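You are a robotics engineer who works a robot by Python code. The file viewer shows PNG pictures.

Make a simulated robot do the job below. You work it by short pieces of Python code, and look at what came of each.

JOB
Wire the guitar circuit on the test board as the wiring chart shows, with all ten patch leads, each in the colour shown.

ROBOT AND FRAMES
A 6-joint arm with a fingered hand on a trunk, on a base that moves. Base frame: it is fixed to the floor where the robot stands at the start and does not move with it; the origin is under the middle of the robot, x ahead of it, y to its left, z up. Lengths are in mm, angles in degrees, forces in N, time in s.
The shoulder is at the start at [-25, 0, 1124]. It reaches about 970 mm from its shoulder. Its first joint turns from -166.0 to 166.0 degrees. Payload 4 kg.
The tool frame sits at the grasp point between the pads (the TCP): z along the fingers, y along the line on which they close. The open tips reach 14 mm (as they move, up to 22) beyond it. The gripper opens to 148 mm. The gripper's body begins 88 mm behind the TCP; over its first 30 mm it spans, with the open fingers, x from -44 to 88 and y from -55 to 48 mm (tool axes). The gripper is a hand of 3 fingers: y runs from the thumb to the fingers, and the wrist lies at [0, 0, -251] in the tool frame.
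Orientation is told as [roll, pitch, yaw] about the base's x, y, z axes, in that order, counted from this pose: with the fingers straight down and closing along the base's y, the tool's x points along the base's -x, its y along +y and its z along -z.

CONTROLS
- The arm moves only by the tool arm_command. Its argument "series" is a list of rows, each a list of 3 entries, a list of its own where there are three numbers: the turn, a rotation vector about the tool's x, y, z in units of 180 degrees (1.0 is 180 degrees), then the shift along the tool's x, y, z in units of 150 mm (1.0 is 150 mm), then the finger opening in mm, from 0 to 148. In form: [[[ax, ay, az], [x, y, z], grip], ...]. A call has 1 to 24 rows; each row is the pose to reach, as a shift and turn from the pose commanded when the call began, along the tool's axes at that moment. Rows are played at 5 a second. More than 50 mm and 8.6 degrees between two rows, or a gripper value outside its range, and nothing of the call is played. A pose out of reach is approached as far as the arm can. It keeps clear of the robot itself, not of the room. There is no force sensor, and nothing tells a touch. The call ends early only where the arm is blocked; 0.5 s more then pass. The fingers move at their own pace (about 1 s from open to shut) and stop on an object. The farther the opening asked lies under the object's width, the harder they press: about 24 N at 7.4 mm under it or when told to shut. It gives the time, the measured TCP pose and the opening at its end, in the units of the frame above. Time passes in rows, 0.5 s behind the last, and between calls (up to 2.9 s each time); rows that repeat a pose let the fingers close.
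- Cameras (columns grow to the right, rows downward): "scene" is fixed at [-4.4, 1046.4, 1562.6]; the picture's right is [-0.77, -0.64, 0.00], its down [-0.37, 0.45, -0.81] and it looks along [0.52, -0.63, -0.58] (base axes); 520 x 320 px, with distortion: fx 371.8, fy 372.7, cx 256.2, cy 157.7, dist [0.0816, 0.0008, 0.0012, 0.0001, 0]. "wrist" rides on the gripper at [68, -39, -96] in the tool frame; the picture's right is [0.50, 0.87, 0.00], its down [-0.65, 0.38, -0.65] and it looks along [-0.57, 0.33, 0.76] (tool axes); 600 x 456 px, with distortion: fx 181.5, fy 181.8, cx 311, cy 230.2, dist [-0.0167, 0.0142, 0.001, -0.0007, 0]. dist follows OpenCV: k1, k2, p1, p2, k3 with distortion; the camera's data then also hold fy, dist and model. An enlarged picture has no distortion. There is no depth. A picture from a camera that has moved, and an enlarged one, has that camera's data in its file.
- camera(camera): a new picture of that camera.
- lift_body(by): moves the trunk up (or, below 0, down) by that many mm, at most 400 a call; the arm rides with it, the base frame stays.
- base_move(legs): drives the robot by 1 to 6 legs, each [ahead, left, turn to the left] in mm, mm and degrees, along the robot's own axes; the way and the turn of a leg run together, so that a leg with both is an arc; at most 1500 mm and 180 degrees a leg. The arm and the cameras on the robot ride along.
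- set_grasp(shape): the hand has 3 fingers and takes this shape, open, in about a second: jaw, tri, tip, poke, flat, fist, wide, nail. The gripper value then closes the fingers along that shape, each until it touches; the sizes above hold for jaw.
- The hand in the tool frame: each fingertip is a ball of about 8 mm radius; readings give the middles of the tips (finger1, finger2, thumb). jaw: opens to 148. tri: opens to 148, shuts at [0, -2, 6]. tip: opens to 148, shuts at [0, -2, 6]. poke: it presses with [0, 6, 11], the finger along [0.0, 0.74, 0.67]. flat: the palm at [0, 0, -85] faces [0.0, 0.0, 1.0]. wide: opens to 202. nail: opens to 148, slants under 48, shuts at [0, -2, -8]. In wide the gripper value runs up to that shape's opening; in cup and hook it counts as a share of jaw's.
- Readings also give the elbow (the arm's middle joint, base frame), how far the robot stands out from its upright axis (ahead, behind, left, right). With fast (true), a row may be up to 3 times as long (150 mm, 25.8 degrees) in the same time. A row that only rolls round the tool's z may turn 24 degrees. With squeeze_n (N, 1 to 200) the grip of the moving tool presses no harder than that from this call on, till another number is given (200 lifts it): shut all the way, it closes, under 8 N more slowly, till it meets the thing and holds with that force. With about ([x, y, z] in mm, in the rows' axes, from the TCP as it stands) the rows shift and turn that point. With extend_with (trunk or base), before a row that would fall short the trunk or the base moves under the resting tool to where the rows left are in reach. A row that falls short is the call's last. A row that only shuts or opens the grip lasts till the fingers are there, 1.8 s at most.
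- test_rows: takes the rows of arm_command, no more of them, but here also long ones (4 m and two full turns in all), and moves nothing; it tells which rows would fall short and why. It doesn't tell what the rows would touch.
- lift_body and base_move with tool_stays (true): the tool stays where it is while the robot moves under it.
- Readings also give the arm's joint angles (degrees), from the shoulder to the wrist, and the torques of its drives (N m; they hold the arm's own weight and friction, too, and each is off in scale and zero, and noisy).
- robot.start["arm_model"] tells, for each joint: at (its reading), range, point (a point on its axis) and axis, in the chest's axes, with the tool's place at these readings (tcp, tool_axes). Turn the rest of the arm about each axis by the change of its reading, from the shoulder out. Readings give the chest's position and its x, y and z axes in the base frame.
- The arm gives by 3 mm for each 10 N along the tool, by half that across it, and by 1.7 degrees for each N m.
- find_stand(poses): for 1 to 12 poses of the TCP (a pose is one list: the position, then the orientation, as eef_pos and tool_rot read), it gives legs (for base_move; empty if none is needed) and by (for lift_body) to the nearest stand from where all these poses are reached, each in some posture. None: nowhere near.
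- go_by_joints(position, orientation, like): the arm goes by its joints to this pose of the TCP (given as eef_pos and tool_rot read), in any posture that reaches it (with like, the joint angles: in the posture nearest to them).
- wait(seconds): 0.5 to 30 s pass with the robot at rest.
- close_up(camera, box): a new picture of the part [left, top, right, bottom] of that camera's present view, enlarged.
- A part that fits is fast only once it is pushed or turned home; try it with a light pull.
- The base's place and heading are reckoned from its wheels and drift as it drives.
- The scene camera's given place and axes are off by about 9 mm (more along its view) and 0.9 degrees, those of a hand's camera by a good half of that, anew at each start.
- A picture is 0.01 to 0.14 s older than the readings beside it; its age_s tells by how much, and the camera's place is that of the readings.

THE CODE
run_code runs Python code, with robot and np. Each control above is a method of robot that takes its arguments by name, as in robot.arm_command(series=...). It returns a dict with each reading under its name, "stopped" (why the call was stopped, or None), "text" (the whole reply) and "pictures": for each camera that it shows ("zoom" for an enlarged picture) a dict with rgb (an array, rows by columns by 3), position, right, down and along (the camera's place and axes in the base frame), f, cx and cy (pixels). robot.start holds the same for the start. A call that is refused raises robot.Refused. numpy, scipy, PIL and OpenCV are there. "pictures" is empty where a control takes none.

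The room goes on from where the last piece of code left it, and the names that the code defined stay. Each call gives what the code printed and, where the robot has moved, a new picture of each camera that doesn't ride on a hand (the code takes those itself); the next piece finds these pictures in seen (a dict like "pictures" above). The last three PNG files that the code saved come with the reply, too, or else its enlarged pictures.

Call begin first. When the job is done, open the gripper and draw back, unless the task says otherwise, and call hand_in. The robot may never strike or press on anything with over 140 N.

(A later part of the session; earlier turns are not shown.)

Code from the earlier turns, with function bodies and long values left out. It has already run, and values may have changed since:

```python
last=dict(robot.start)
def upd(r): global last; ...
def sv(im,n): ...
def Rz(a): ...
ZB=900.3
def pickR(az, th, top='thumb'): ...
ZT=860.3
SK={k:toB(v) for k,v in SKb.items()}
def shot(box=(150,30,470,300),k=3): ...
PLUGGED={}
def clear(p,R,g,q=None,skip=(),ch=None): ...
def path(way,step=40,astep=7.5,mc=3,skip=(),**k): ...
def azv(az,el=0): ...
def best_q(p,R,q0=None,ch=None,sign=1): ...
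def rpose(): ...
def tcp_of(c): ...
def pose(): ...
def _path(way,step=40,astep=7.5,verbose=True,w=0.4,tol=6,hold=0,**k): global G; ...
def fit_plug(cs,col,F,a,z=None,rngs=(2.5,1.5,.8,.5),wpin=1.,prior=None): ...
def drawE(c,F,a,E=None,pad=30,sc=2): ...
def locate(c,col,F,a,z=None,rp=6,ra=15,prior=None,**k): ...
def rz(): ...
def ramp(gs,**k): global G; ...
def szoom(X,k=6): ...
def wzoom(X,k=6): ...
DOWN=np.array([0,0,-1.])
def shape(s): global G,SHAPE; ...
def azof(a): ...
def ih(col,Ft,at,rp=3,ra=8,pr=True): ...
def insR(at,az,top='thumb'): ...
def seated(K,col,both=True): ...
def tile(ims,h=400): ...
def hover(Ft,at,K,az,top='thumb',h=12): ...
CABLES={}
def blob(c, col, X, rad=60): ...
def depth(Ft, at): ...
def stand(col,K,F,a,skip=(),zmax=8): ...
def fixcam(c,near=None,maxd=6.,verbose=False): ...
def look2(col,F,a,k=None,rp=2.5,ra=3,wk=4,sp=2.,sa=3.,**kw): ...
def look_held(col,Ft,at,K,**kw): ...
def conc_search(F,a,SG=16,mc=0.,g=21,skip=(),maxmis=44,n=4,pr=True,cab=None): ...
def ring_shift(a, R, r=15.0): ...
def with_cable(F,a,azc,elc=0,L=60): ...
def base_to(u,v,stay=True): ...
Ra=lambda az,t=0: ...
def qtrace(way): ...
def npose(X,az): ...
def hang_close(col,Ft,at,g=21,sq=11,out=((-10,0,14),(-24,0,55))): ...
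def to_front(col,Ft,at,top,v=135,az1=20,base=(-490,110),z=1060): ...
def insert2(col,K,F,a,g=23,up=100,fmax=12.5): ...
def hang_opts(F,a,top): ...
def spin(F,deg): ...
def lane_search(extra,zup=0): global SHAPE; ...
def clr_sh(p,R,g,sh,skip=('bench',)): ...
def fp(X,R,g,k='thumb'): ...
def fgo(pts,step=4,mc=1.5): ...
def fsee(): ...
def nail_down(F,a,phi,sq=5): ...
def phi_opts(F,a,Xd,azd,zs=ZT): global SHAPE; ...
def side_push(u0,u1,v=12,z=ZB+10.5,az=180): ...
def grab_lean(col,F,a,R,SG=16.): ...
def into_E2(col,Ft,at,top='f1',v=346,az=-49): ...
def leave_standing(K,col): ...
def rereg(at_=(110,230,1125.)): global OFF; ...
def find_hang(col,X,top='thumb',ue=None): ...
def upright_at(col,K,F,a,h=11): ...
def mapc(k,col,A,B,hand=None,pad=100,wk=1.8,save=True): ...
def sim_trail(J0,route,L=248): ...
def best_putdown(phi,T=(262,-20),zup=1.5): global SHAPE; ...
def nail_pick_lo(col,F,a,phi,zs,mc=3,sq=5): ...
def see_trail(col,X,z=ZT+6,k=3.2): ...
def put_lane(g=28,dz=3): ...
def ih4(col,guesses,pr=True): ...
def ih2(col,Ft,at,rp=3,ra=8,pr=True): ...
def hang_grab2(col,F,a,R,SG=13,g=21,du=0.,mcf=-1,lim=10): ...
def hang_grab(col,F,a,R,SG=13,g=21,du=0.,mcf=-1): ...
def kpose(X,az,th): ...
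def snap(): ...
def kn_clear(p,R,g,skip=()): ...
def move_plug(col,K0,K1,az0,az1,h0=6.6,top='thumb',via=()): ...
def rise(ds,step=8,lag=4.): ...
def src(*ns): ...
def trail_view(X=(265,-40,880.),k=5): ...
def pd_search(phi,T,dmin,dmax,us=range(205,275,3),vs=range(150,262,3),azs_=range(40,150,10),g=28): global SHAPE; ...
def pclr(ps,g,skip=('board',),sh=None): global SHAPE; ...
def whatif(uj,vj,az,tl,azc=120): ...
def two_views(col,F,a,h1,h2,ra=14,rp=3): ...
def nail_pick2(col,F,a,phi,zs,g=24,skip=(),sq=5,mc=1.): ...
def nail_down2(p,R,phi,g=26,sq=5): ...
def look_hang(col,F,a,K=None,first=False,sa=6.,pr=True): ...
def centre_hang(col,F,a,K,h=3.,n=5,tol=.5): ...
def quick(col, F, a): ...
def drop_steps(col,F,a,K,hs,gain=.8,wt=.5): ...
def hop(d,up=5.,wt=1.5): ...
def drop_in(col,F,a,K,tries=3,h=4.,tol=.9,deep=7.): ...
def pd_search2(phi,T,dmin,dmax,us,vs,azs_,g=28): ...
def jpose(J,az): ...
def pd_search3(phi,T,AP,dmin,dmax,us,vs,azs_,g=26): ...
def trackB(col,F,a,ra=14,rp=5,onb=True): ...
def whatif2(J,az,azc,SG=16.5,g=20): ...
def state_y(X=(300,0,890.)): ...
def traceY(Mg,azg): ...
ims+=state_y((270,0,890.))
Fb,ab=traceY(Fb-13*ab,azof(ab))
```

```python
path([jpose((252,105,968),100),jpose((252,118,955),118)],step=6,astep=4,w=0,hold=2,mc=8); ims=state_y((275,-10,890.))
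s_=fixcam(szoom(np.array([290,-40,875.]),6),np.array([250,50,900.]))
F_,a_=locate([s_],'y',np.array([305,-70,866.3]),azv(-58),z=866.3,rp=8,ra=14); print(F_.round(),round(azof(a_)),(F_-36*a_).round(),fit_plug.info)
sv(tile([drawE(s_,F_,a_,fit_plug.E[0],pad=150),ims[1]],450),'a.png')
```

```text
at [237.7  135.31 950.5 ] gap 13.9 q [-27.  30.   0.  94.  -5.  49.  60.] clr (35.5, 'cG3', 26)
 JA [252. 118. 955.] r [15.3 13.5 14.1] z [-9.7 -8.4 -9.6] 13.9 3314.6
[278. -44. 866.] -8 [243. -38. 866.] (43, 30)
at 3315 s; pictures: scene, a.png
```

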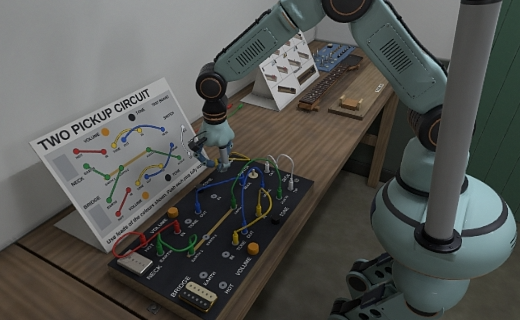

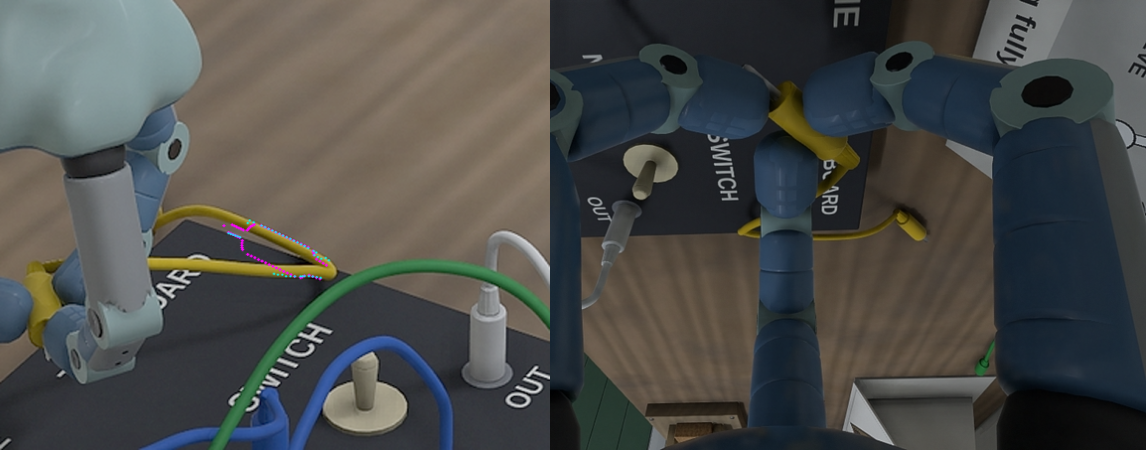

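```python
def lookB(col,Mg,azg,rad=45):
    Mg=np.array(Mg,float); c=fixcam(wzoom(Mg,3.5),Mg); o,d,w=blob(c,col,Mg,rad); M=o+d*(Mg[2]-o[2])/d[2]
    F,a=locate([c],col,M+13*azv(azg),azv(azg,-12),rp=4,ra=22,prior=lambda F_,a_:[(min((F_+13.5*a_)[2]-ZT-1.5,F_[2]-ZT-5.5))/.5])
    print('  B F',F.round(),'az',round(azof(a)),'tilt',round(np.degrees(np.arccos(-a[2]))),'joint',(F-36*a).round(),fit_plug.info); lookB.im=drawE(c,F,a,fit_plug.E[0],pad=230); return F,a
Fb,ab=lookB('y',(322,-20,868),-55)
sv(lookB.im,'a.png')
for az in (60,70,80,90,100,110,120,130): print([x for x in pd_search(300,(284,-10),185,215,us=range(200,262,3),vs=range(175,250,3),azs_=(az,))][:1])
```

```text
B F [337. -57. 866.] az -53 tilt 87 joint [316. -28. 868.] (55, 49)
[(9.1, [230.0, 192.0, 910.0], 60, [212.0, 161.0], 185)]
[(5.6, [222.0, 196.0, 910.0], 70, [210.0, 162.0], 188)]
[(3.8, [211.0, 194.0, 910.0], 80, [205.0, 158.0], 186)]
[(2.9, [203.0, 194.0, 910.0], 90, [203.0, 158.0], 187)]
[(2.1, [228.0, 230.0, 910.0], 100, [234.0, 194.0], 210)]
[(6.5, [226.0, 229.0, 910.0], 110, [238.0, 195.0], 211)]
[(9.7, [218.0, 225.0, 910.0], 120, [236.0, 194.0], 210)]
[(11.5, [213.0, 221.0, 910.0], 130, [236.0, 193.0], 209)]
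at 3315 s; pictures: a.png
```

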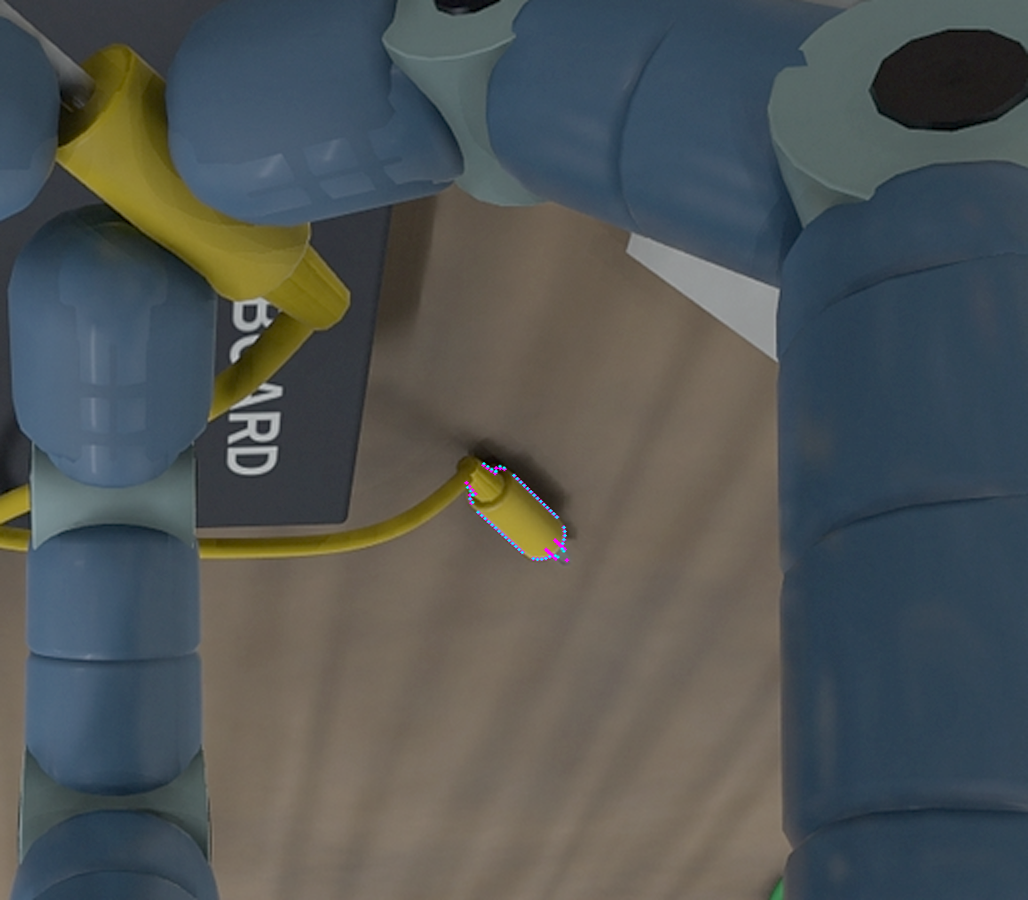

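```python
ims=[]
for J in ((228,128,955),(222,145,945),(222,160,935)):
    path([jpose(J,120)],step=5,astep=4,w=0,hold=2,mc=3); Fb,ab=lookB('y',Fb-13*ab+[-6,4,1],azof(ab)); ims.append(lookB.im)
    if (Fb-36*ab)[2]>882: break
sv(tile(ims,420),'a.png'); sv(szoom(np.array([240,40,900.]),4.5)['rgb'],'b.png')
```

```text
at [213.1 144.8 950.5] gap 13.9 q [-29.  28.   0.  98.  -5.  47.  61.] clr (10.6, 'cG3', 26)
  B F [336. -60. 865.] az -53 tilt 88 joint [314. -31. 866.] (52, 46)
at [207.1 161.8 940.5] gap 13.9 q [-31.  29.   0.  98.  -6.  46.  63.] clr (4.7, 'cG3', 26)
  B F [329. -60. 865.] az -54 tilt 86 joint [308. -31. 867.] (50, 46)
at [207.1 176.8 930.5] gap 13.9 q [-32.  31.   0.  96.  -6.  46.  65.] clr (4.7, 'cG3', 26)
  B F [324. -63. 864.] az -55 tilt 84 joint [304. -34. 868.] (49, 44)
at 3319 s; pictures: scene, a.png, b.png
```

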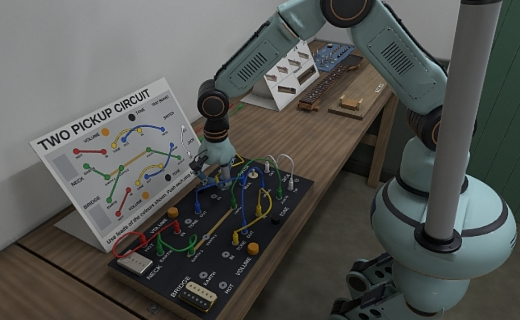

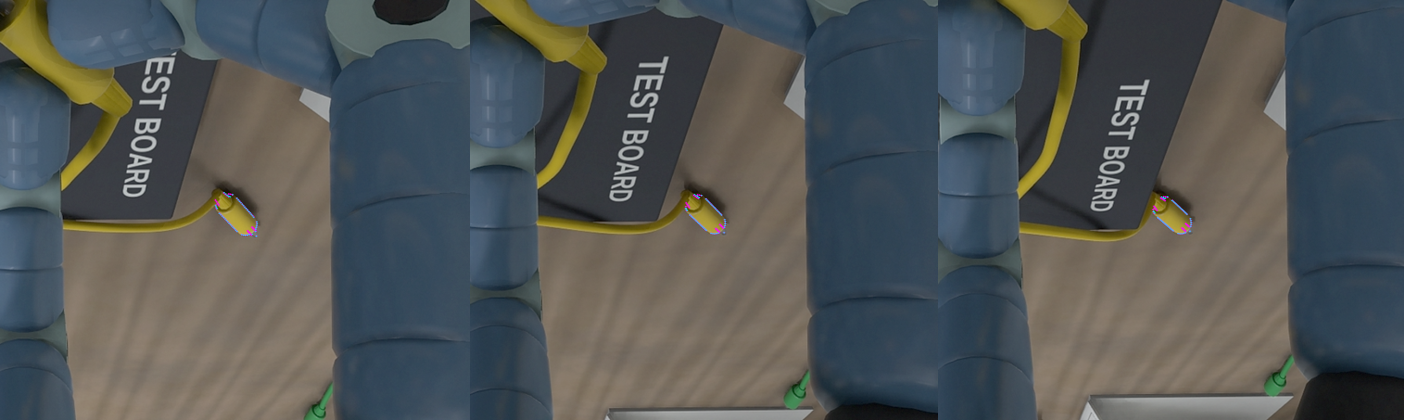

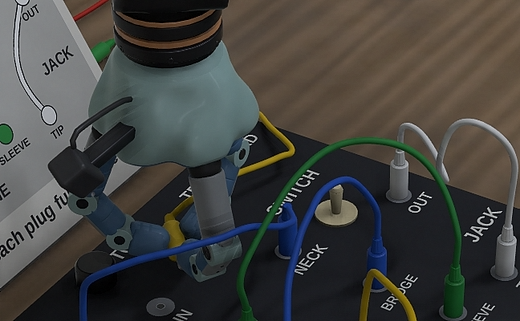

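```python
ims=[]
for J in ((230,180,928),(236,194,922),(238,204,918)):
    path([jpose(J,120)],step=5,astep=4,w=0,hold=2,mc=1)
    try: Fb,ab=lookB('y',Fb-13*ab+[-4,6,1],azof(ab)); ims.append(lookB.im)
    except Exception as e: print(e)
sv(tile(ims,420),'a.png'); sv(szoom(np.array([240,40,900.]),4.5)['rgb'],'b.png')
```

```text
at [215.1 196.8 923.5] gap 13.9 q [-33.  34.   0.  92.  -6.  47.  66.] clr (8.1, 'cG3', 26)
  B F [304. -52. 866.] az -75 tilt 66 joint [295. -20. 880.] (35, 20)
at [221.1 210.8 917.5] gap 13.9 q [-34.  36.   0.  90.  -6.  48.  67.] clr (8.8, 'cB1', 28)
  B F [300. -50. 867.] az -77 tilt 68 joint [292. -18. 880.] (37, 37)
at [223.1 220.8 913.5] gap 13.9 q [-35.  38.   0.  88.  -6.  48.  68.] clr (3.3, 'cB1', 28)
  B F [296. -50. 867.] az -78 tilt 69 joint [289. -17. 880.] (20, 19)
at 3323 s; pictures: scene, a.png, b.png
```

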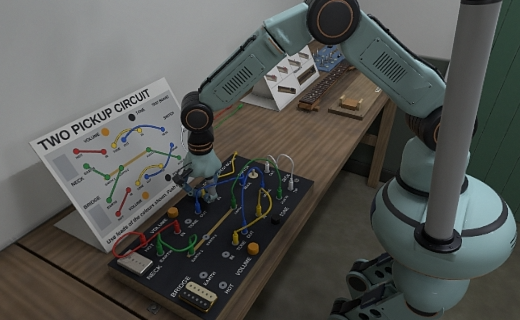

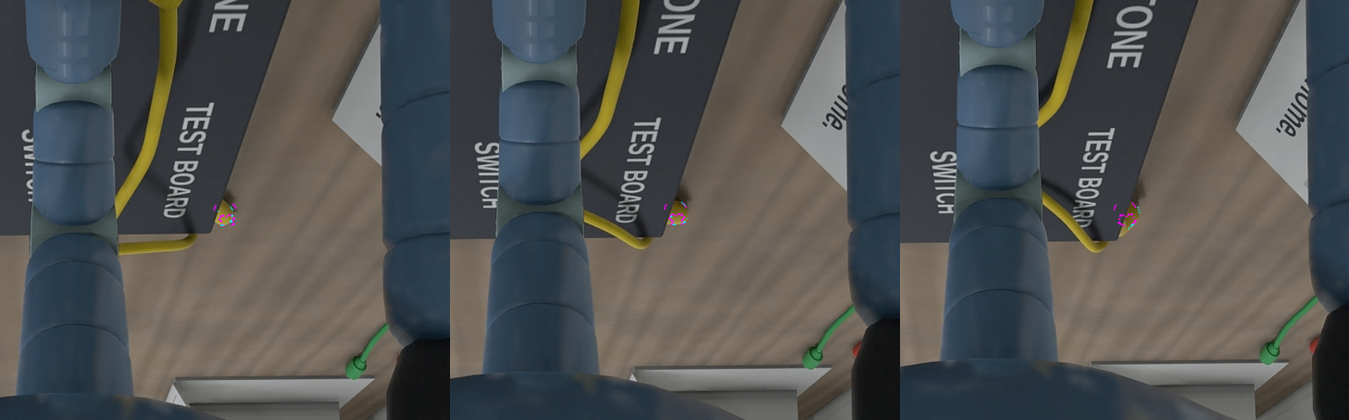

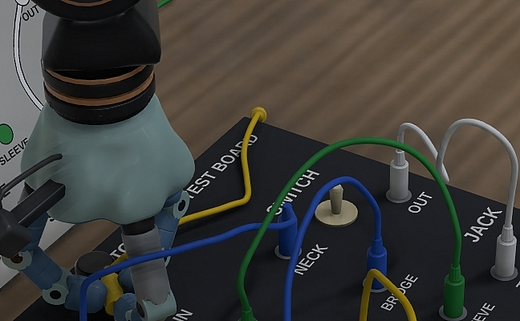

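```python
path([jpose((238,196,913),118)],step=3,astep=4,w=0,hold=1,mc=1)
p,R=pose(); p[2]=ZB+3
pclr([(p+d,R) for d in ([0,0,0],[0,0,18],[12,-5,30],[25,-10,45],[35,-15,70],[40,-20,120])],28)
_path([(p,R)],w=0,step=3,hold=1); ramp(list(np.linspace(13,28,10)),squeeze_n=5)
rise([[0,0,10],[2,-1,19],[12,-5,30],[25,-10,45],[32,-18,70],[32,-30,125]],step=7)
p,R=pose(); path([(p+[0,-60,40],R)],verbose=False); shape('jaw')
F,a=two_views('y',np.array([298,-48,868.]),azv(-70,-25),(235,-35,1040),(290,-165,985))
```

```text
at [223.7  213.31 908.5 ] gap 14.0 q [-34.  38.   0.  89.  -6.  47.  69.] clr (5.0, 'cB1', 28)
[224. 213. 903.] [(9.5, 'tN', 0), (10.5, 'cB1', 28), (23.0, 'pNVO', 23)]
[224. 213. 921.] [(4.7, 'cB1', 27), (13.4, 'tN', 0), (24.7, 'pNVO', 22)]
[236. 208. 933.] [(11.1, 'cB1', 26), (17.9, 'tN', 0), (26.6, 'pNVO', 23)]
[249. 203. 948.] [(17.7, 'cB1', 26), (31.5, 'tN', 10), (36.6, 'pNVO', 23)]
[259. 198. 973.] [(35.9, 'cB1', 26), (56.6, 'tN', 10), (58.3, 'pNVO', 23)]
[ 264.  193. 1023.] [(70.8, 'cB1', 23), (95.8, 'cG3', 23), (103.6, 'pNVO', 23)]
  blob [300. -34. 859.] [0.7, 0.7]
  F [296.2 -45.9 874.6] az -96 tilt 120 joint [299. -15. 856.] tip z 21.2 (102, 52)
at 3341 s; pictures: scene, a.png
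```

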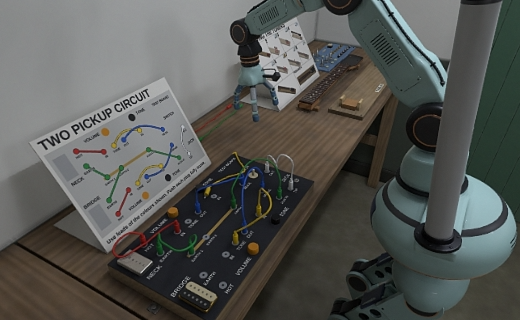

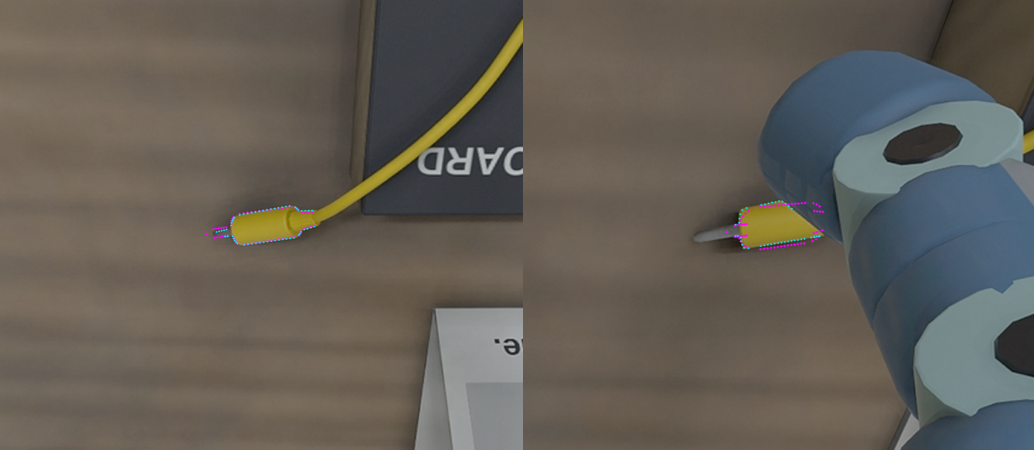

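```python
rereg((150,60,1125.))
F,a=two_views('y',np.array([293,-48,868.]),azv(-72,-28),(345,-45,990),(200,-55,965))
```

```text
disc [-0.36  0.07  0.41  0.06 -0.02  0.09 10.  ]
  blob [294. -34. 875.] [0.3, 0.3]
  F [299.7 -45.8 868.2] az -66 tilt 60 joint [287. -17. 886.] tip z 1.2 (129, 110)
at 3347 s; pictures: scene, a.png
```

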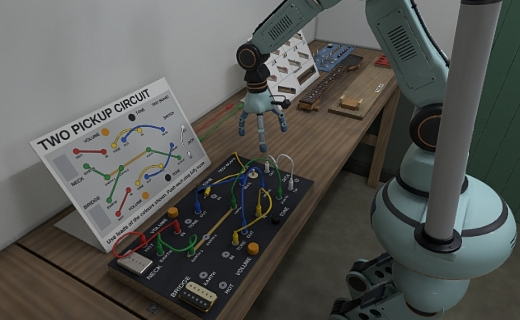

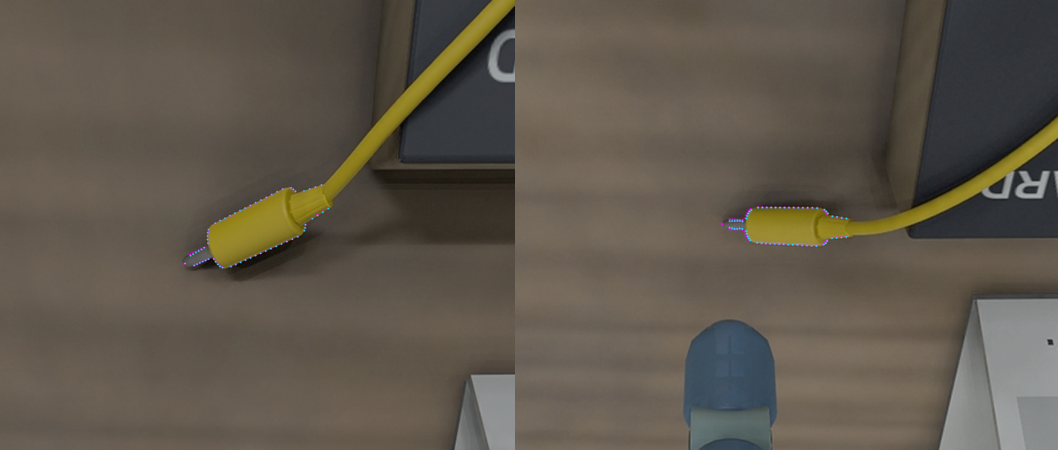

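```python
with_cable(F,a,135,35,L=30)
Rs=conc_search(F,a,SG=16,n=8)
sv(szoom(np.array([220,100,905.]),3.5)['rgb'],'a.png')
```

```text
0 mis 20 clr 0.5 z [ 0.42 -0.54 -0.73] thumb az -49 [-25.  39.   0. 108. -78.  46. -40.] [[278, -38, 870], [302, -18, 869], [303, -43, 889]]
   1 mis 20 clr 0.2 z [ 0.31 -0.57 -0.76] thumb az -47 [-25.  41.   0. 101. -65.  49. -55.] [[277, -38, 872], [302, -18, 868], [304, -43, 888]]
   2 mis 24 clr 1.7 z [ 0.43 -0.48 -0.77] thumb az -51 [-23.  37.   0. 109. -78.  41. -40.] [[278, -38, 870], [302, -17, 871], [303, -44, 888]]
   3 mis 24 clr 1.7 z [ 0.43 -0.48 -0.77] thumb az 64 [ -23.   37.    0.  109.  -78.   41. -160.] [[303, -44, 888], [278, -38, 870], [302, -17, 871]]
   4 mis 28 clr 3.4 z [ 0.28 -0.46 -0.84] thumb az -60 [-21.  37.   0. 103. -58.  42. -52.] [[277, -35, 872], [304, -18, 872], [302, -47, 887]]
   5 mis 28 clr 3.4 z [ 0.28 -0.46 -0.84] thumb az -176 [-21.  37.   0. 103. -58.  42.  68.] [[304, -18, 872], [302, -47, 887], [277, -35, 872]]
   6 mis 24 clr 1.1 z [ 0.3  -0.52 -0.8 ] thumb az -48 [-23.  39.   0. 102. -62.  46. -58.] [[277, -37, 873], [302, -18, 869], [305, -44, 887]]
   7 mis 24 clr 0.9 z [ 0.3  -0.52 -0.8 ] thumb az -60 [-23.  39.   0. 102. -62.  46. -48.] [[277, -35, 871], [304, -19, 871], [302, -46, 888]]
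at 3347 s; pictures: a.png
```

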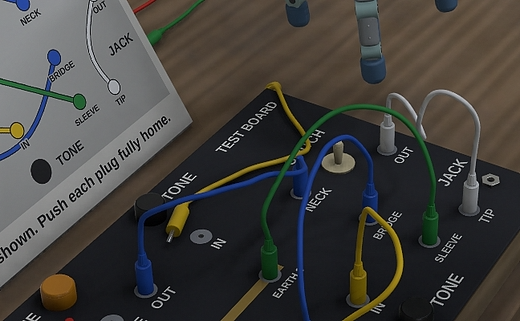

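```python
CABLES.pop('tmp',None)
for top,k in (('thumb',0),('f1',-120),('f2',120)):
    R=Rs[0]@Rz(k); at_=R.T@a; at_=at_*.7+np.array([0,0,.3]); at_/=np.linalg.norm(at_); Ft_=np.array([0,0,4.])+at_*16
    print(top,'thumb az',round(azof(-R[:,1])),[(az,[x for x in clear(*hover(Ft_,at_,'E2',az,top,h=-7),22) if x[1]!='board'][0][:2]) for az in range(-75,76,15)])
```

```text
thumb thumb az -49 [(-75, (11.2, 'cB2')), (-60, (-7.1, 'cB2')), (-45, (1.2, 'cB2')), (-30, (-2.2, 'cB1')), (-15, (5.8, 'cB1')), (0, (14.7, 'cB1')), (15, (10.2, 'pNVI')), (30, (10.5, 'pNVI')), (45, (16.3, 'cB1')), (60, (16.9, 'pE1')), (75, (7.0, 'pE1'))]
f1 thumb az 62 [(-75, (18.5, 'cB1')), (-60, (10.3, 'cB1')), (-45, (7.4, 'cB1')), (-30, (12.1, 'cB1')), (-15, (15.2, 'pE1')), (0, (19.0, 'pNVI')), (15, (10.2, 'pNVI')), (30, (10.5, 'pNVI')), (45, (16.3, 'cB1')), (60, (16.9, 'pE1')), (75, (7.0, 'pE1'))]
f2 thumb az -163 [(-75, (18.5, 'cB1')), (-60, (10.3, 'cB1')), (-45, (7.4, 'cB1')), (-30, (12.1, 'cB1')), (-15, (15.2, 'pE1')), (0, (19.0, 'pNVI')), (15, (10.2, 'pNVI')), (30, (10.5, 'pNVI')), (45, (16.3, 'cB1')), (60, (16.9, 'pE1')), (75, (7.0, 'pE1'))]
at 3347 s; pictures: none, as the robot has not moved
```

```python
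Ft,at=grab_lean('y',F,a,Rs[0],SG=16)
print(np.round(last['joint angles']))
```

```text
Traceback (most recent call last):
  File "code465", line 1, in <module>
    Ft,at=grab_lean('y',F,a,Rs[0],SG=16)
          ~~~~~~~~~^^^^^^^^^^^^^^^^^^^^^
  File "code336", line 2, in grab_lean
    Ft,at=ring_grab(col,F,a,R,SG=SG)
          ~~~~~~~~~^^^^^^^^^^^^^^^^^
  File "code232", line 5, in ring_grab
    p=P(F,a); goto(p-z*(back+20)+[0,0,25] if pre is None else pre,R,g,verbose=False,skip=skip,mc=4,astep=6); path([(p-z*back,R)],step=12,hold=2,w=.6,verbose=False,mc=0,skip=skip)
                                                                                                             ~~~~^^^^^^^^^^^^^^^^^^^^^^^^^^^^^^^^^^^^^^^^^^^^^^^^^^^^^^^^^^^^^^^^^
  File "code22", line 74, in path
    if we>2 or worst[0]<mc or q[3]<12: raise Bad(f'refused: reach {we:.1f} clear {worst} jump {jump:.0f} q {q}')
                                       ^^^^^^^^^^^^^^^^^^^^^^^^^^^^^^^^^^^^^^^^^^^^^^^^^^^^^^^^^^^^^^^^^^^^^^^^^
Bad: refused: reach 0.2 clear (-0.1, 'board', 13) jump 2 q [-27.91  35.55   0.   109.18 -73.8   48.12 -41.98]
at 3351 s; pictures: scene
```

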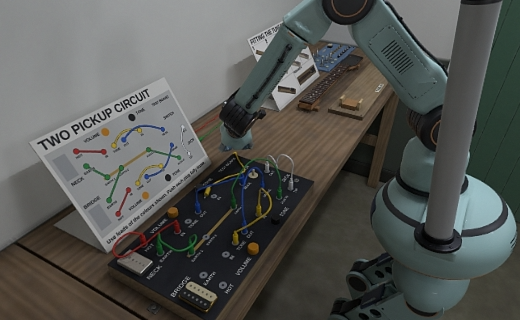

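```python
for i in (0,1,2,4,6,7):
    R=Rs[i]; z=R[:,2]; p=F-a*16+ring_shift(a,R)-z*6
    print(i,[(b,clear(p-z*b,R,21)[0][:2]) for b in (0,10,20,28,35,45,55)])
```

```text
0 [(0, (0.5, 'board')), (10, (2.4, 'board')), (20, (1.3, 'board')), (28, (0.7, 'board')), (35, (-0.1, 'board')), (45, (-1.9, 'board')), (55, (1.0, 'board'))]
1 [(0, (-0.4, 'bench')), (10, (4.6, 'board')), (20, (4.7, 'board')), (28, (4.9, 'board')), (35, (4.9, 'board')), (45, (2.8, 'board')), (55, (4.3, 'board'))]
2 [(0, (1.1, 'bench')), (10, (3.4, 'board')), (20, (2.3, 'board')), (28, (1.7, 'board')), (35, (0.4, 'board')), (45, (-1.0, 'board')), (55, (3.9, 'board'))]
4 [(0, (2.8, 'bench')), (10, (3.8, 'board')), (20, (5.3, 'board')), (28, (6.2, 'board')), (35, (6.8, 'board')), (45, (8.2, 'board')), (55, (11.4, 'board'))]
6 [(0, (0.5, 'bench')), (10, (8.2, 'board')), (20, (8.5, 'board')), (28, (7.5, 'board')), (35, (5.9, 'board')), (45, (4.2, 'board')), (55, (7.3, 'board'))]
7 [(0, (2.3, 'bench')), (10, (-0.1, 'board')), (20, (1.3, 'board')), (28, (2.4, 'board')), (35, (3.2, 'board')), (45, (4.9, 'board')), (55, (7.9, 'board'))]
at 3351 s; pictures: none, as the robot has not moved
```

```python
Ft,at=grab_lean('y',F+[0,0,.6],a,Rs[1],SG=16)
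print(np.round(last['joint angles']))
```

```text
refit [ 1.1  0.2 -1.6] [-0.01 -0.01  0.02] (52, 52)
  contact 1.8
   [ 2.1 -5.3 20.4] [ 0.12 -0.26  0.96] ang 16.6 s [-17.1 -20.4 -13.4] d [12.6 10.6 13.2] (37, 30) gap 16.6
   in [5.9, 6.1, 6.1] r [12.3 10.6 14.5] z [4.5 3.3 4.2] 16.6 3359.0
   [ 1.8 -3.4 20.8] [ 0.1  -0.13  0.99] ang 9.4 s [-17.6 -19.4 -14.4] d [11.9 11.6 11.7] (31, 27) gap 15.7
[6.9, 5.4, 5.2] r [11.2 11.2 13.2] z [3.4 3.4 5.1] 15.7 3362.2
[-24.  35.   0. 102. -62.  51. -60.]
at 3362 s; pictures: scene, a.png, b.png
```

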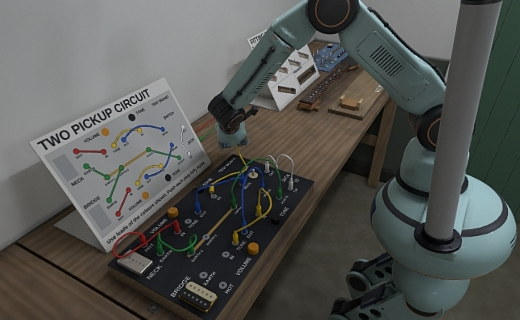

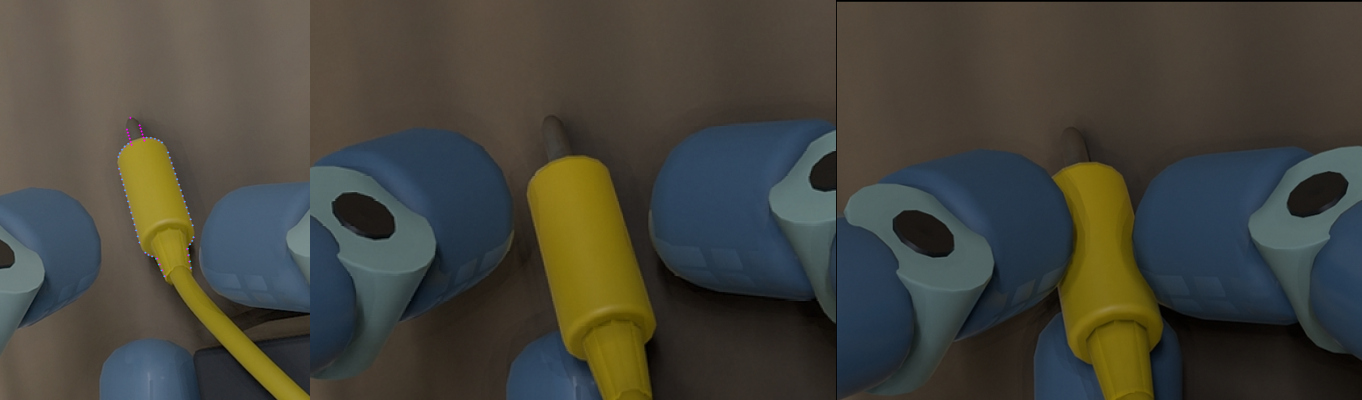

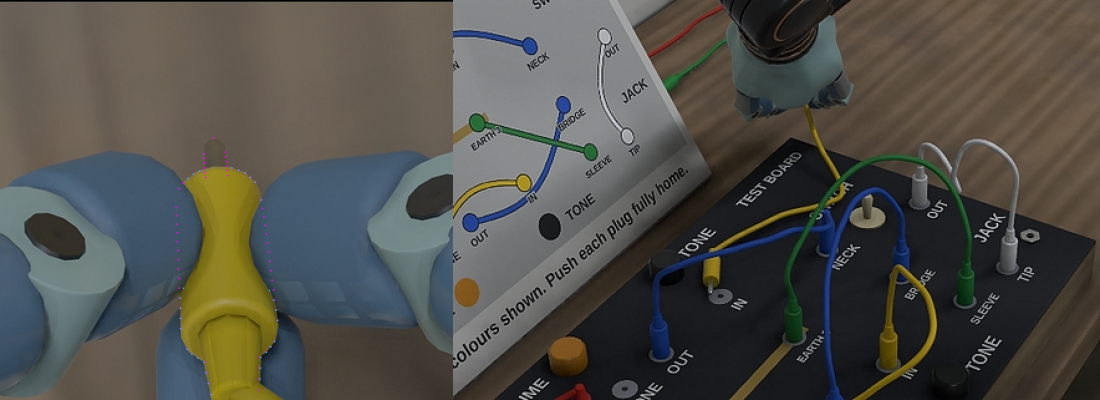

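```python
R1=insR(at,-55,'thumb')
way=[(np.array([285,-30,1000.]),R1),(np.array([275,-25,1110.]),R1),(np.array([268,-40,1170.]),R1),(np.array([262,-70,1215.]),R1)]
qtrace(way)
path(way,step=11,astep=5,w=0); upd(robot.wait(seconds=1)); print(*rz())
sv(szoom(np.array([240,0,1030.]),1.7)['rgb'],'a.png')
```

```text
n 30 min q5 43.0 maxstep [2. 2. 0. 2. 6. 3. 6.] err 0.2 end [   1.   13.    0.   75.   10.   84. -128.]
at [ 262.  -70. 1215.] gap 15.6 q [   1.   13.    0.   75.   10.   84. -128.] clr (31.4, 'board', 12)
r [11.2  9.  13.3] z [3.4 2.2 3.7] 15.6 3370.5
at 3371 s; pictures: scene, a.png
```

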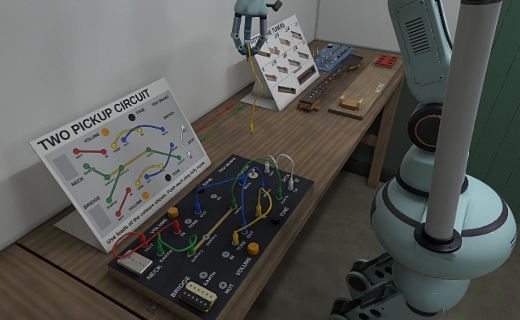

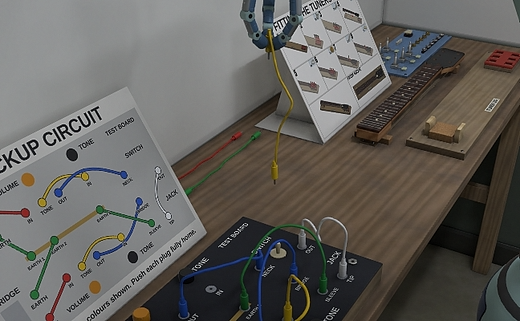

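```python
path([(np.array([90,-80,1195.]),insR(at,-45,'thumb'))],step=14,astep=5,w=0)
base_to(-480,80)
way=[(np.array([-80,-75,1150.]),insR(at,-35,'thumb')),(np.array([-80,338,1070.]),insR(at,-15,'thumb'))]
qtrace(way); path(way,step=14,astep=5,w=.4)
Ft,at=ih2('y',Ft,at,rp=2,ra=4); print(depth(Ft,at),*rz())
sv(tile([drawE(ih.c,Ft,at,fit_plug.E[0],pad=200),szoom(np.array([0,338,930.]),2)['rgb']],380),'a.png')
for az in (-30,-22,-15,-8,0,8):
    ph,Rh=hover(Ft,at,'E2',az,'thumb',h=-7); q=best_q(ph,Rh); print(az,None if q is None else q.round(),[x for x in clear(ph,Rh,22,q) if x[1]!='board'][:2],clear(*hover(Ft,at,'E2',az,'thumb',h=12),22)[:1])
```

```text
at [  90.  -80. 1195.] gap 15.6 q [   4.  -12.    0.  110.   10.   76. -143.] clr (219.7, 'cW', 10)
  base None [-15.5, 305.3, 8.8] chest [-473.   83. 1128.] tcp [  97.  -78. 1195.]
  n 45 min q5 58.0 maxstep [2. 2. 0. 4. 0. 2. 2.] err 26.2 end [ -33.    9.    0.  108.    6.   58. -137.]
Traceback (most recent call last):
  File "code469", line 4, in <module>
    qtrace(way); path(way,step=14,astep=5,w=.4)
                 ~~~~^^^^^^^^^^^^^^^^^^^^^^^^^^
  File "code22", line 74, in path
    if we>2 or worst[0]<mc or q[3]<12: raise Bad(f'refused: reach {we:.1f} clear {worst} jump {jump:.0f} q {q}')
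                                       ^^^^^^^^^^^^^^^^^^^^^^^^^^^^^^^^^^^^^^^^^^^^^^^^^^^^^^^^^^^^^^^^^^^^^^^^^
Bad: refused: reach 26.2 clear (102.6, 'cY2', 21) jump 4 q [ -33.21    9.1     0.    107.52    6.09   57.87 -136.54]
at 3382 s; pictures: scene
```

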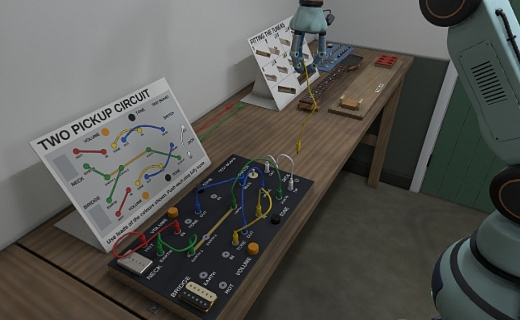

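```python
way=[(np.array([-80,-75,1150.]),insR(at,-58,'thumb')),(np.array([-80,150,1105.]),insR(at,-38,'thumb')),(np.array([-80,338,1070.]),insR(at,-15,'thumb'))]
o=qtrace(way); print(o[:,6].min()); path(way,step=14,astep=5,w=.4)
Ft,at=ih2('y',Ft,at,rp=2,ra=4); print(depth(Ft,at),*rz())
sv(tile([drawE(ih.c,Ft,at,fit_plug.E[0],pad=200),szoom(np.array([0,338,930.]),2)['rgb']],380),'a.png')
for az in (-30,-22,-15,-8,0,8):
    ph,Rh=hover(Ft,at,'E2',az,'thumb',h=-7); q=best_q(ph,Rh); print(az,None if q is None else q.round(),[x for x in clear(ph,Rh,22,q) if x[1]!='board'][:2],clear(*hover(Ft,at,'E2',az,'thumb',h=12),22)[:1])
```

```text
n 45 min q5 58.0 maxstep [2. 2. 0. 4. 0. 2. 1.] err 0.0 end [ -33.    9.    0.  108.    6.   58. -137.]
-158.01901652765594
at [ -79.74  338.79 1069.76] gap 14.7 q [ -34.    9.    0.  107.    6.   58. -136.] clr (102.3, 'cY2', 21)
   [ 0.6 -2.1 22.1] [ 0.05 -0.08  1.  ] ang 5.2 s [-17.5 -20.7 -17.5] d [11.3  9.  12.6] (27, 20) gap 14.7
[5.9, 5.2, 4.9] r [10.7  9.  13.3] z [4.9 2.2 3.7] 14.7 3393.1
-30 [ -22.   45.    0.   69.    3.   60. -130.] [(9.8, 'pE1', 14), (12.8, 'cG1', 14)] [(19.5, 'pE1', 12)]
-22 [ -23.   45.    0.   68.    2.   61. -138.] [(10.5, 'pE1', 14), (13.0, 'cB1', 34)] [(20.0, 'pE1', 12)]
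-15 [ -23.   46.    0.   67.    2.   62. -145.] [(12.2, 'pE1', 14), (12.6, 'cG1', 14)] [(21.2, 'pE1', 12)]
-8 [ -23.   46.    0.   66.    2.   63. -151.] [(12.6, 'cG1', 16), (14.9, 'pE1', 14)] [(21.7, 'cG1', 13)]
0 [ -23.   47.    0.   65.    1.   64. -159.] [(13.7, 'cG1', 16), (18.8, 'cB1', 34)] [(22.8, 'cG1', 14)]
8 [ -23.   47.    0.   64.    1.   65. -167.] [(16.7, 'cG1', 16), (19.4, 'pNVI', 25)] [(24.8, 'cG1', 14)]
at 3396 s; pictures: scene, a.png
```

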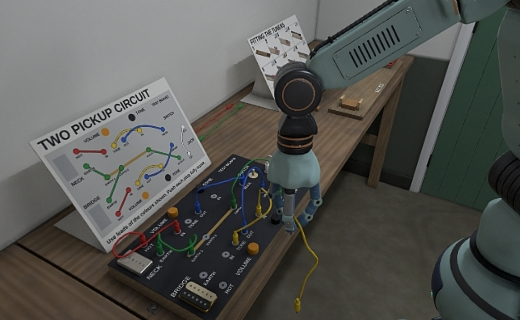

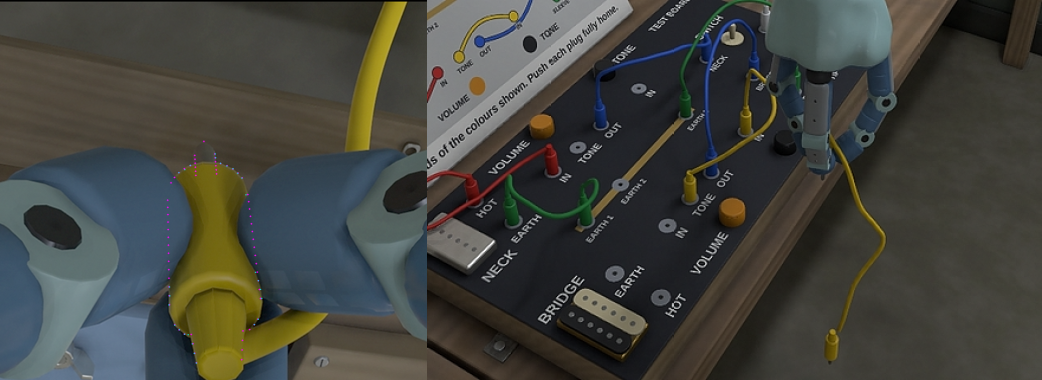

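```python
ph,Rh=hover(Ft,at,'E2',-5,'thumb',h=12); v=348
way=[(np.array([-65,v,1025.]),insR(at,-15,'thumb')),(np.array([20,v,1000.]),insR(at,-12,'thumb')),(np.array([90,v-6,988.]),Rh),(ph+[0,0,25],Rh),(ph,Rh)]
qtrace(way); path(way,step=12,hold=2,w=.6,mc=2)
F,a=look_held('y',Ft,at,'E2'); i0=szoom(np.array([40,335,880.]),2.6)['rgb']
sv(tile([i0,drawE(look2.c,F,a,look2.E[0],pad=70),drawE(look2.s,F,a,look2.E[1],pad=40)],400),'b.png')
```

```text
n 23 min q5 53.0 maxstep [1. 2. 0. 3. 1. 1. 2.] err 0.2 end [ -23.   45.    0.   65.    2.   65. -154.]
at [139.26 327.34 948.34] gap 14.7 q [ -23.   45.    0.   65.    2.   66. -154.] clr (27.0, 'cG1', 15)
  tip [-2.  -0.7 14.4] axis [-0.02  0.05 -1.  ] (60, 38) [37, 23] fix [-3.2 -0.6]
at 3403 s; pictures: scene, b.png
```

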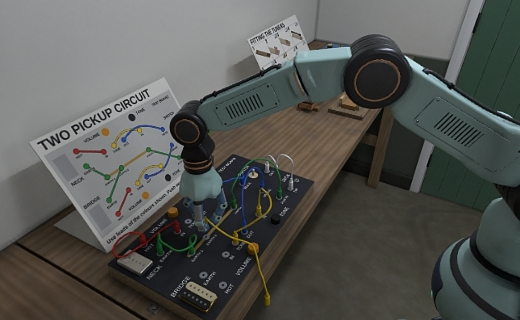

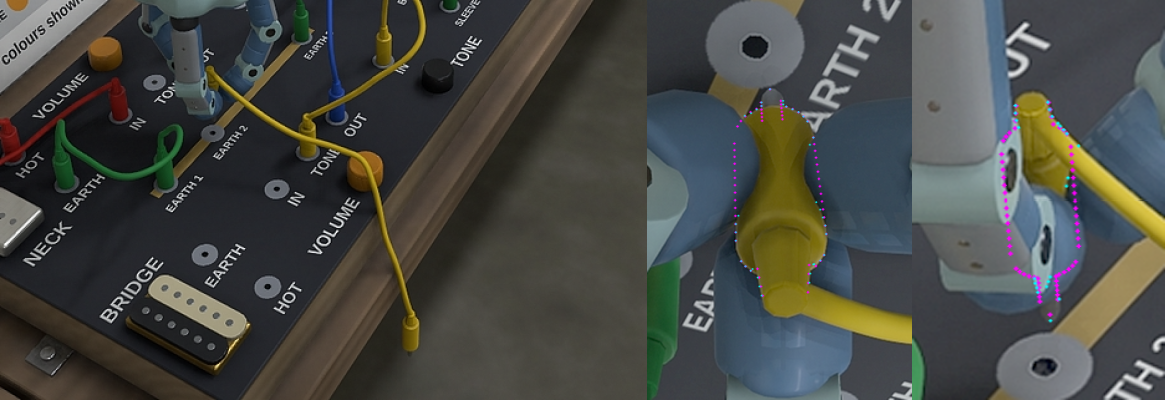

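```python
F,a=stand('y','E2',F,a)
print((F+13.5*a-SK['E2']).round(1))
```

```text
tip [-0.1  2.3  4.4] axis [-0.02  0.08 -1.  ] (55, 27) [27, 28] fix [-2.9 -0.1]
  tip [ 0.1 -2.2  2. ] axis [ 0.02 -0.07 -1.  ] (67, 37) [32, 35] fix [-2.  0.]
  tip [1.  0.9 2.6] axis [ 0.01  0.04 -1.  ] (59, 29) [30, 29] fix [-2.2 -0.9]
  tip [ 1.3 -2.   1. ] axis [ 0.04  0.02 -1.  ] (57, 30) [27, 30] fix [-3.7 -0.5]
  tip [ 0.5 -0.7  1.3] axis [ 0.04  0.   -1.  ] (60, 33) [30, 30] fix [-1.7 -0.4]
  tip [-0.8  0.6  1.3] axis [ 0.01  0.03 -1.  ] (60, 34) [31, 29] fix [-1.7 -0.4]
  tip [-0.4  0.2  1. ] axis [ 0.02  0.03 -1.  ] (58, 32) [29, 29] fix [-1.7 -0.4]
  push  1:1.4 4:2.7 6:4.2 9:5.0
  tip [ 0.4 -0.5 -6.4] axis [ 0.04  0.03 -1.  ] (64, 48) [33, 31] fix [-2.1 -1.6]
[ 0.4 -0.5 -6.4]
at 3413 s; pictures: scene, a.png
```

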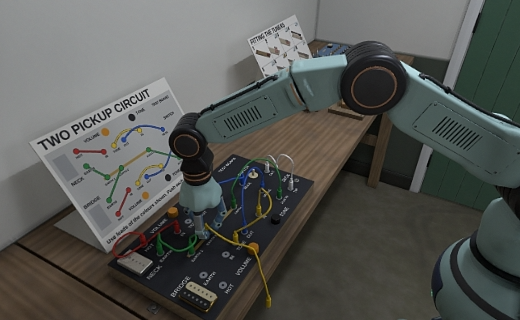

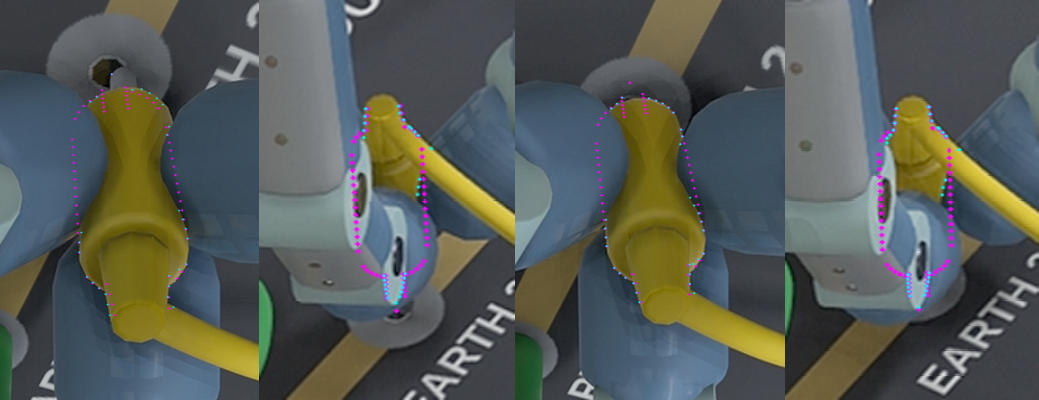

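```python
Ft2,at2=ih2('y',Ft,at,rp=2,ra=4); p,R=rpose(); print('tip from hand',(p+R@(Ft2+13.5*at2)-SK['E2']).round(1))
c=fixcam(wzoom(SK['E2'],2.5),SK['E2']); p2,R2=tcp_of(c); print('tip from camera',(p2+R2@(Ft2+13.5*at2)-SK['E2']).round(1))
p,R=pose(); print([kn_clear(p+[0,0,z],R,26) for z in (0,15,30,45,60,80)])
sv(tile([ih.c['rgb'],szoom(SK['E2']+[0,0,10],6)['rgb']],450),'a.png')
```

```text
[ 0.6 -3.2 20.6] [-0.03 -0.1   0.99] ang 5.8 s [-17.3 -18.8 -15.8] d [11.9 10.7 11.8] (29, 24) gap 14.4
tip from hand [ 2.3  2.2 -8.6]
tip from camera [ 0.1 -0.1 -7. ]
[(4.8, 'cG1'), (12.3, 'cG1'), (21.3, 'cG1'), (30.4, 'cG1'), (41.1, 'cG1'), (57.6, 'cG1')]
at 3413 s; pictures: a.png
```

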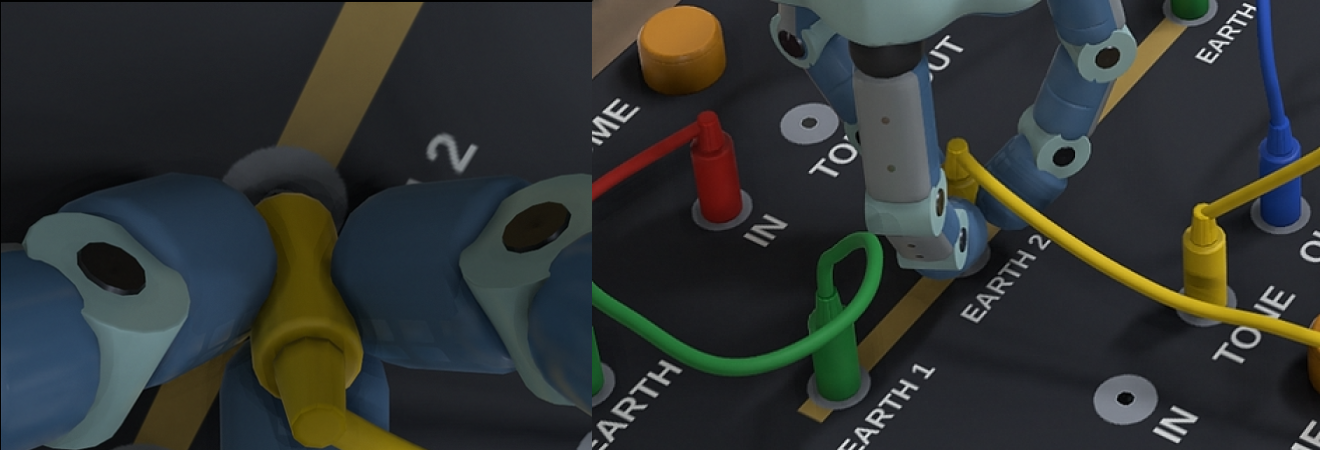

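```python
ramp(list(np.linspace(13,24,8)),squeeze_n=5); i0=shot((260,162,360,238),4)['rgb']
rise([[0,0,12],[0,0,25],[0,0,45],[0,0,75],[0,0,115]],step=9); PLUGGED['E2']='y'
h0=seated('E2','y')
sv(tile([i0,seated.im,szoom(np.array([40,335,880.]),2.6)['rgb']],380),'a.png')
```

```text
seated E2 [-0.59 -0.12  6.49] [ 0.04  0.03 -1.  ] (95, 78)
at 3420 s; pictures: scene, a.png
```

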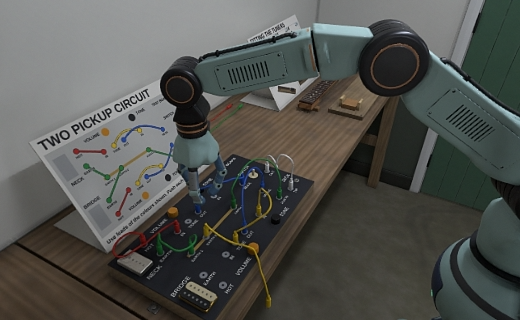

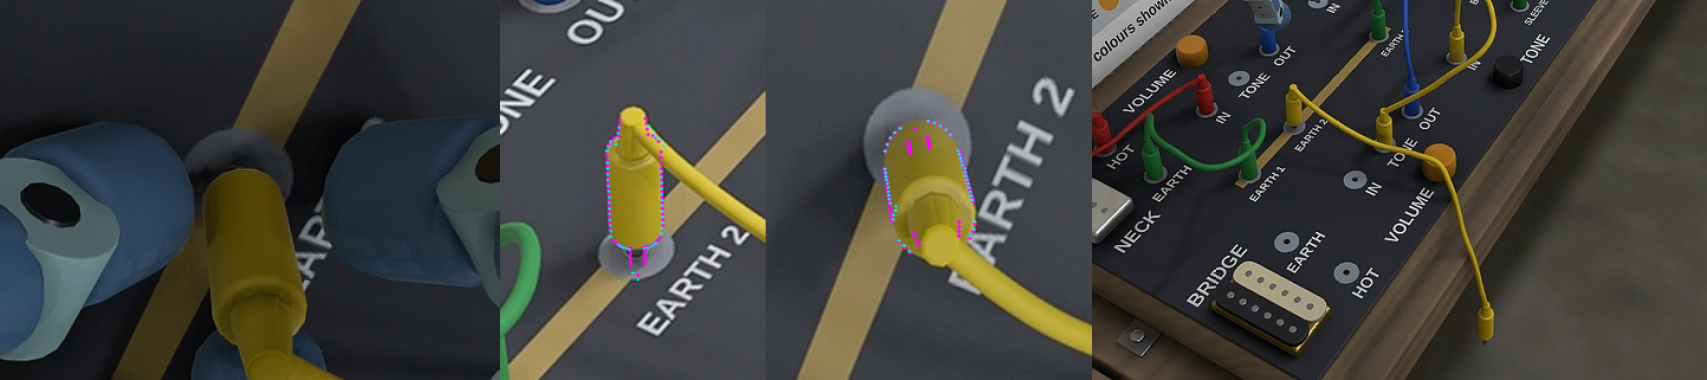

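```python
p,R=pose(); path([(np.array([70,320,1100.]),R)],verbose=False,step=25)
base_to(-545,250)
rereg((60,300,1125.))
for top,k in (('thumb',0),('f1',-120),('f2',120)):
  for mis in (10,20):
    R=pickR(180,-mis,top); at_=R.T@DOWN; Ft_=np.array([0,0,4.])+at_*15
    print(top,mis,[(az,[x for x in clear(*hover(Ft_,at_,'NTI',az,top,h=-13),23) if x[1]!='board'][0][:2]) for az in range(-105,-14,15)])
F,a=find_hang('y',[-34,338,815],'thumb')
```

```text
base None [-111.4, 456.7, 8.4] chest [-545.  251. 1128.] tcp [  69.  320. 1100.]
  disc [-2.51 -0.68  0.63  0.04 -0.06 -0.   10.  ]
  disc [-0.09 -0.07  0.61  0.05 -0.08  0.   10.  ]
thumb 10 [(-105, (-0.6, 'cB2')), (-90, (-5.9, 'cG3')), (-75, (4.2, 'cG3')), (-60, (5.0, 'cG3')), (-45, (11.6, 'cG3')), (-30, (5.1, 'tN')), (-15, (-0.7, 'tN'))]
thumb 20 [(-105, (-7.2, 'cB2')), (-90, (-7.4, 'cG3')), (-75, (6.1, 'cG3')), (-60, (10.4, 'cG3')), (-45, (11.9, 'tN')), (-30, (2.4, 'tN')), (-15, (-6.0, 'tN'))]
f1 10 [(-105, (5.0, 'tN')), (-90, (8.6, 'tN')), (-75, (4.2, 'cG3')), (-60, (5.0, 'cG3')), (-45, (11.6, 'cG3')), (-30, (5.1, 'tN')), (-15, (-0.7, 'tN'))]
f1 20 [(-105, (5.8, 'tN')), (-90, (8.1, 'cG3')), (-75, (6.1, 'cG3')), (-60, (10.4, 'cG3')), (-45, (11.9, 'tN')), (-30, (2.4, 'tN')), (-15, (-6.0, 'tN'))]
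f2 10 [(-105, (5.0, 'tN')), (-90, (8.6, 'tN')), (-75, (4.2, 'cG3')), (-60, (5.0, 'cG3')), (-45, (11.6, 'cG3')), (-30, (5.1, 'tN')), (-15, (-0.7, 'tN'))]
f2 20 [(-105, (5.8, 'tN')), (-90, (8.1, 'cG3')), (-75, (6.1, 'cG3')), (-60, (10.4, 'cG3')), (-45, (11.9, 'tN')), (-30, (2.4, 'tN')), (-15, (-6.0, 'tN'))]
  scene ray [-34. 331. 773.] 5.4
Traceback (most recent call last):
  File "code475", line 8, in <module>
    F,a=find_hang('y',[-34,338,815],'thumb')
        ~~~~~~~~~^^^^^^^^^^^^^^^^^^^^^^^^^^^
  File "code340", line 11, in find_hang
    goto(np.array([X[0]-5,X[1],max(X[2]+95,955)]),pickR(180,-8,top),60,hold=2,verbose=False)
    ~~~~^^^^^^^^^^^^^^^^^^^^^^^^^^^^^^^^^^^^^^^^^^^^^^^^^^^^^^^^^^^^^^^^^^^^^^^^^^^^^^^^^^^^
  File "code24", line 27, in goto
    return path(way,step=step*1.15,astep=min(8.4,astep*1.12),mc=mc,skip=skip,**k)
  File "code22", line 74, in path
    if we>2 or worst[0]<mc or q[3]<12: raise Bad(f'refused: reach {we:.1f} clear {worst} jump {jump:.0f} q {q}')
                                       ^^^^^^^^^^^^^^^^^^^^^^^^^^^^^^^^^^^^^^^^^^^^^^^^^^^^^^^^^^^^^^^^^^^^^^^^^
Bad: refused: reach 0.0 clear (8.4, 'cY2', 13) jump 7 q [-12.01  18.57   0.   113.78  -5.7   32.35  15.13]
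at 3430 s; pictures: scene, 5859_zoom.png, 5862_zoom.png, 5865_zoom.png
```

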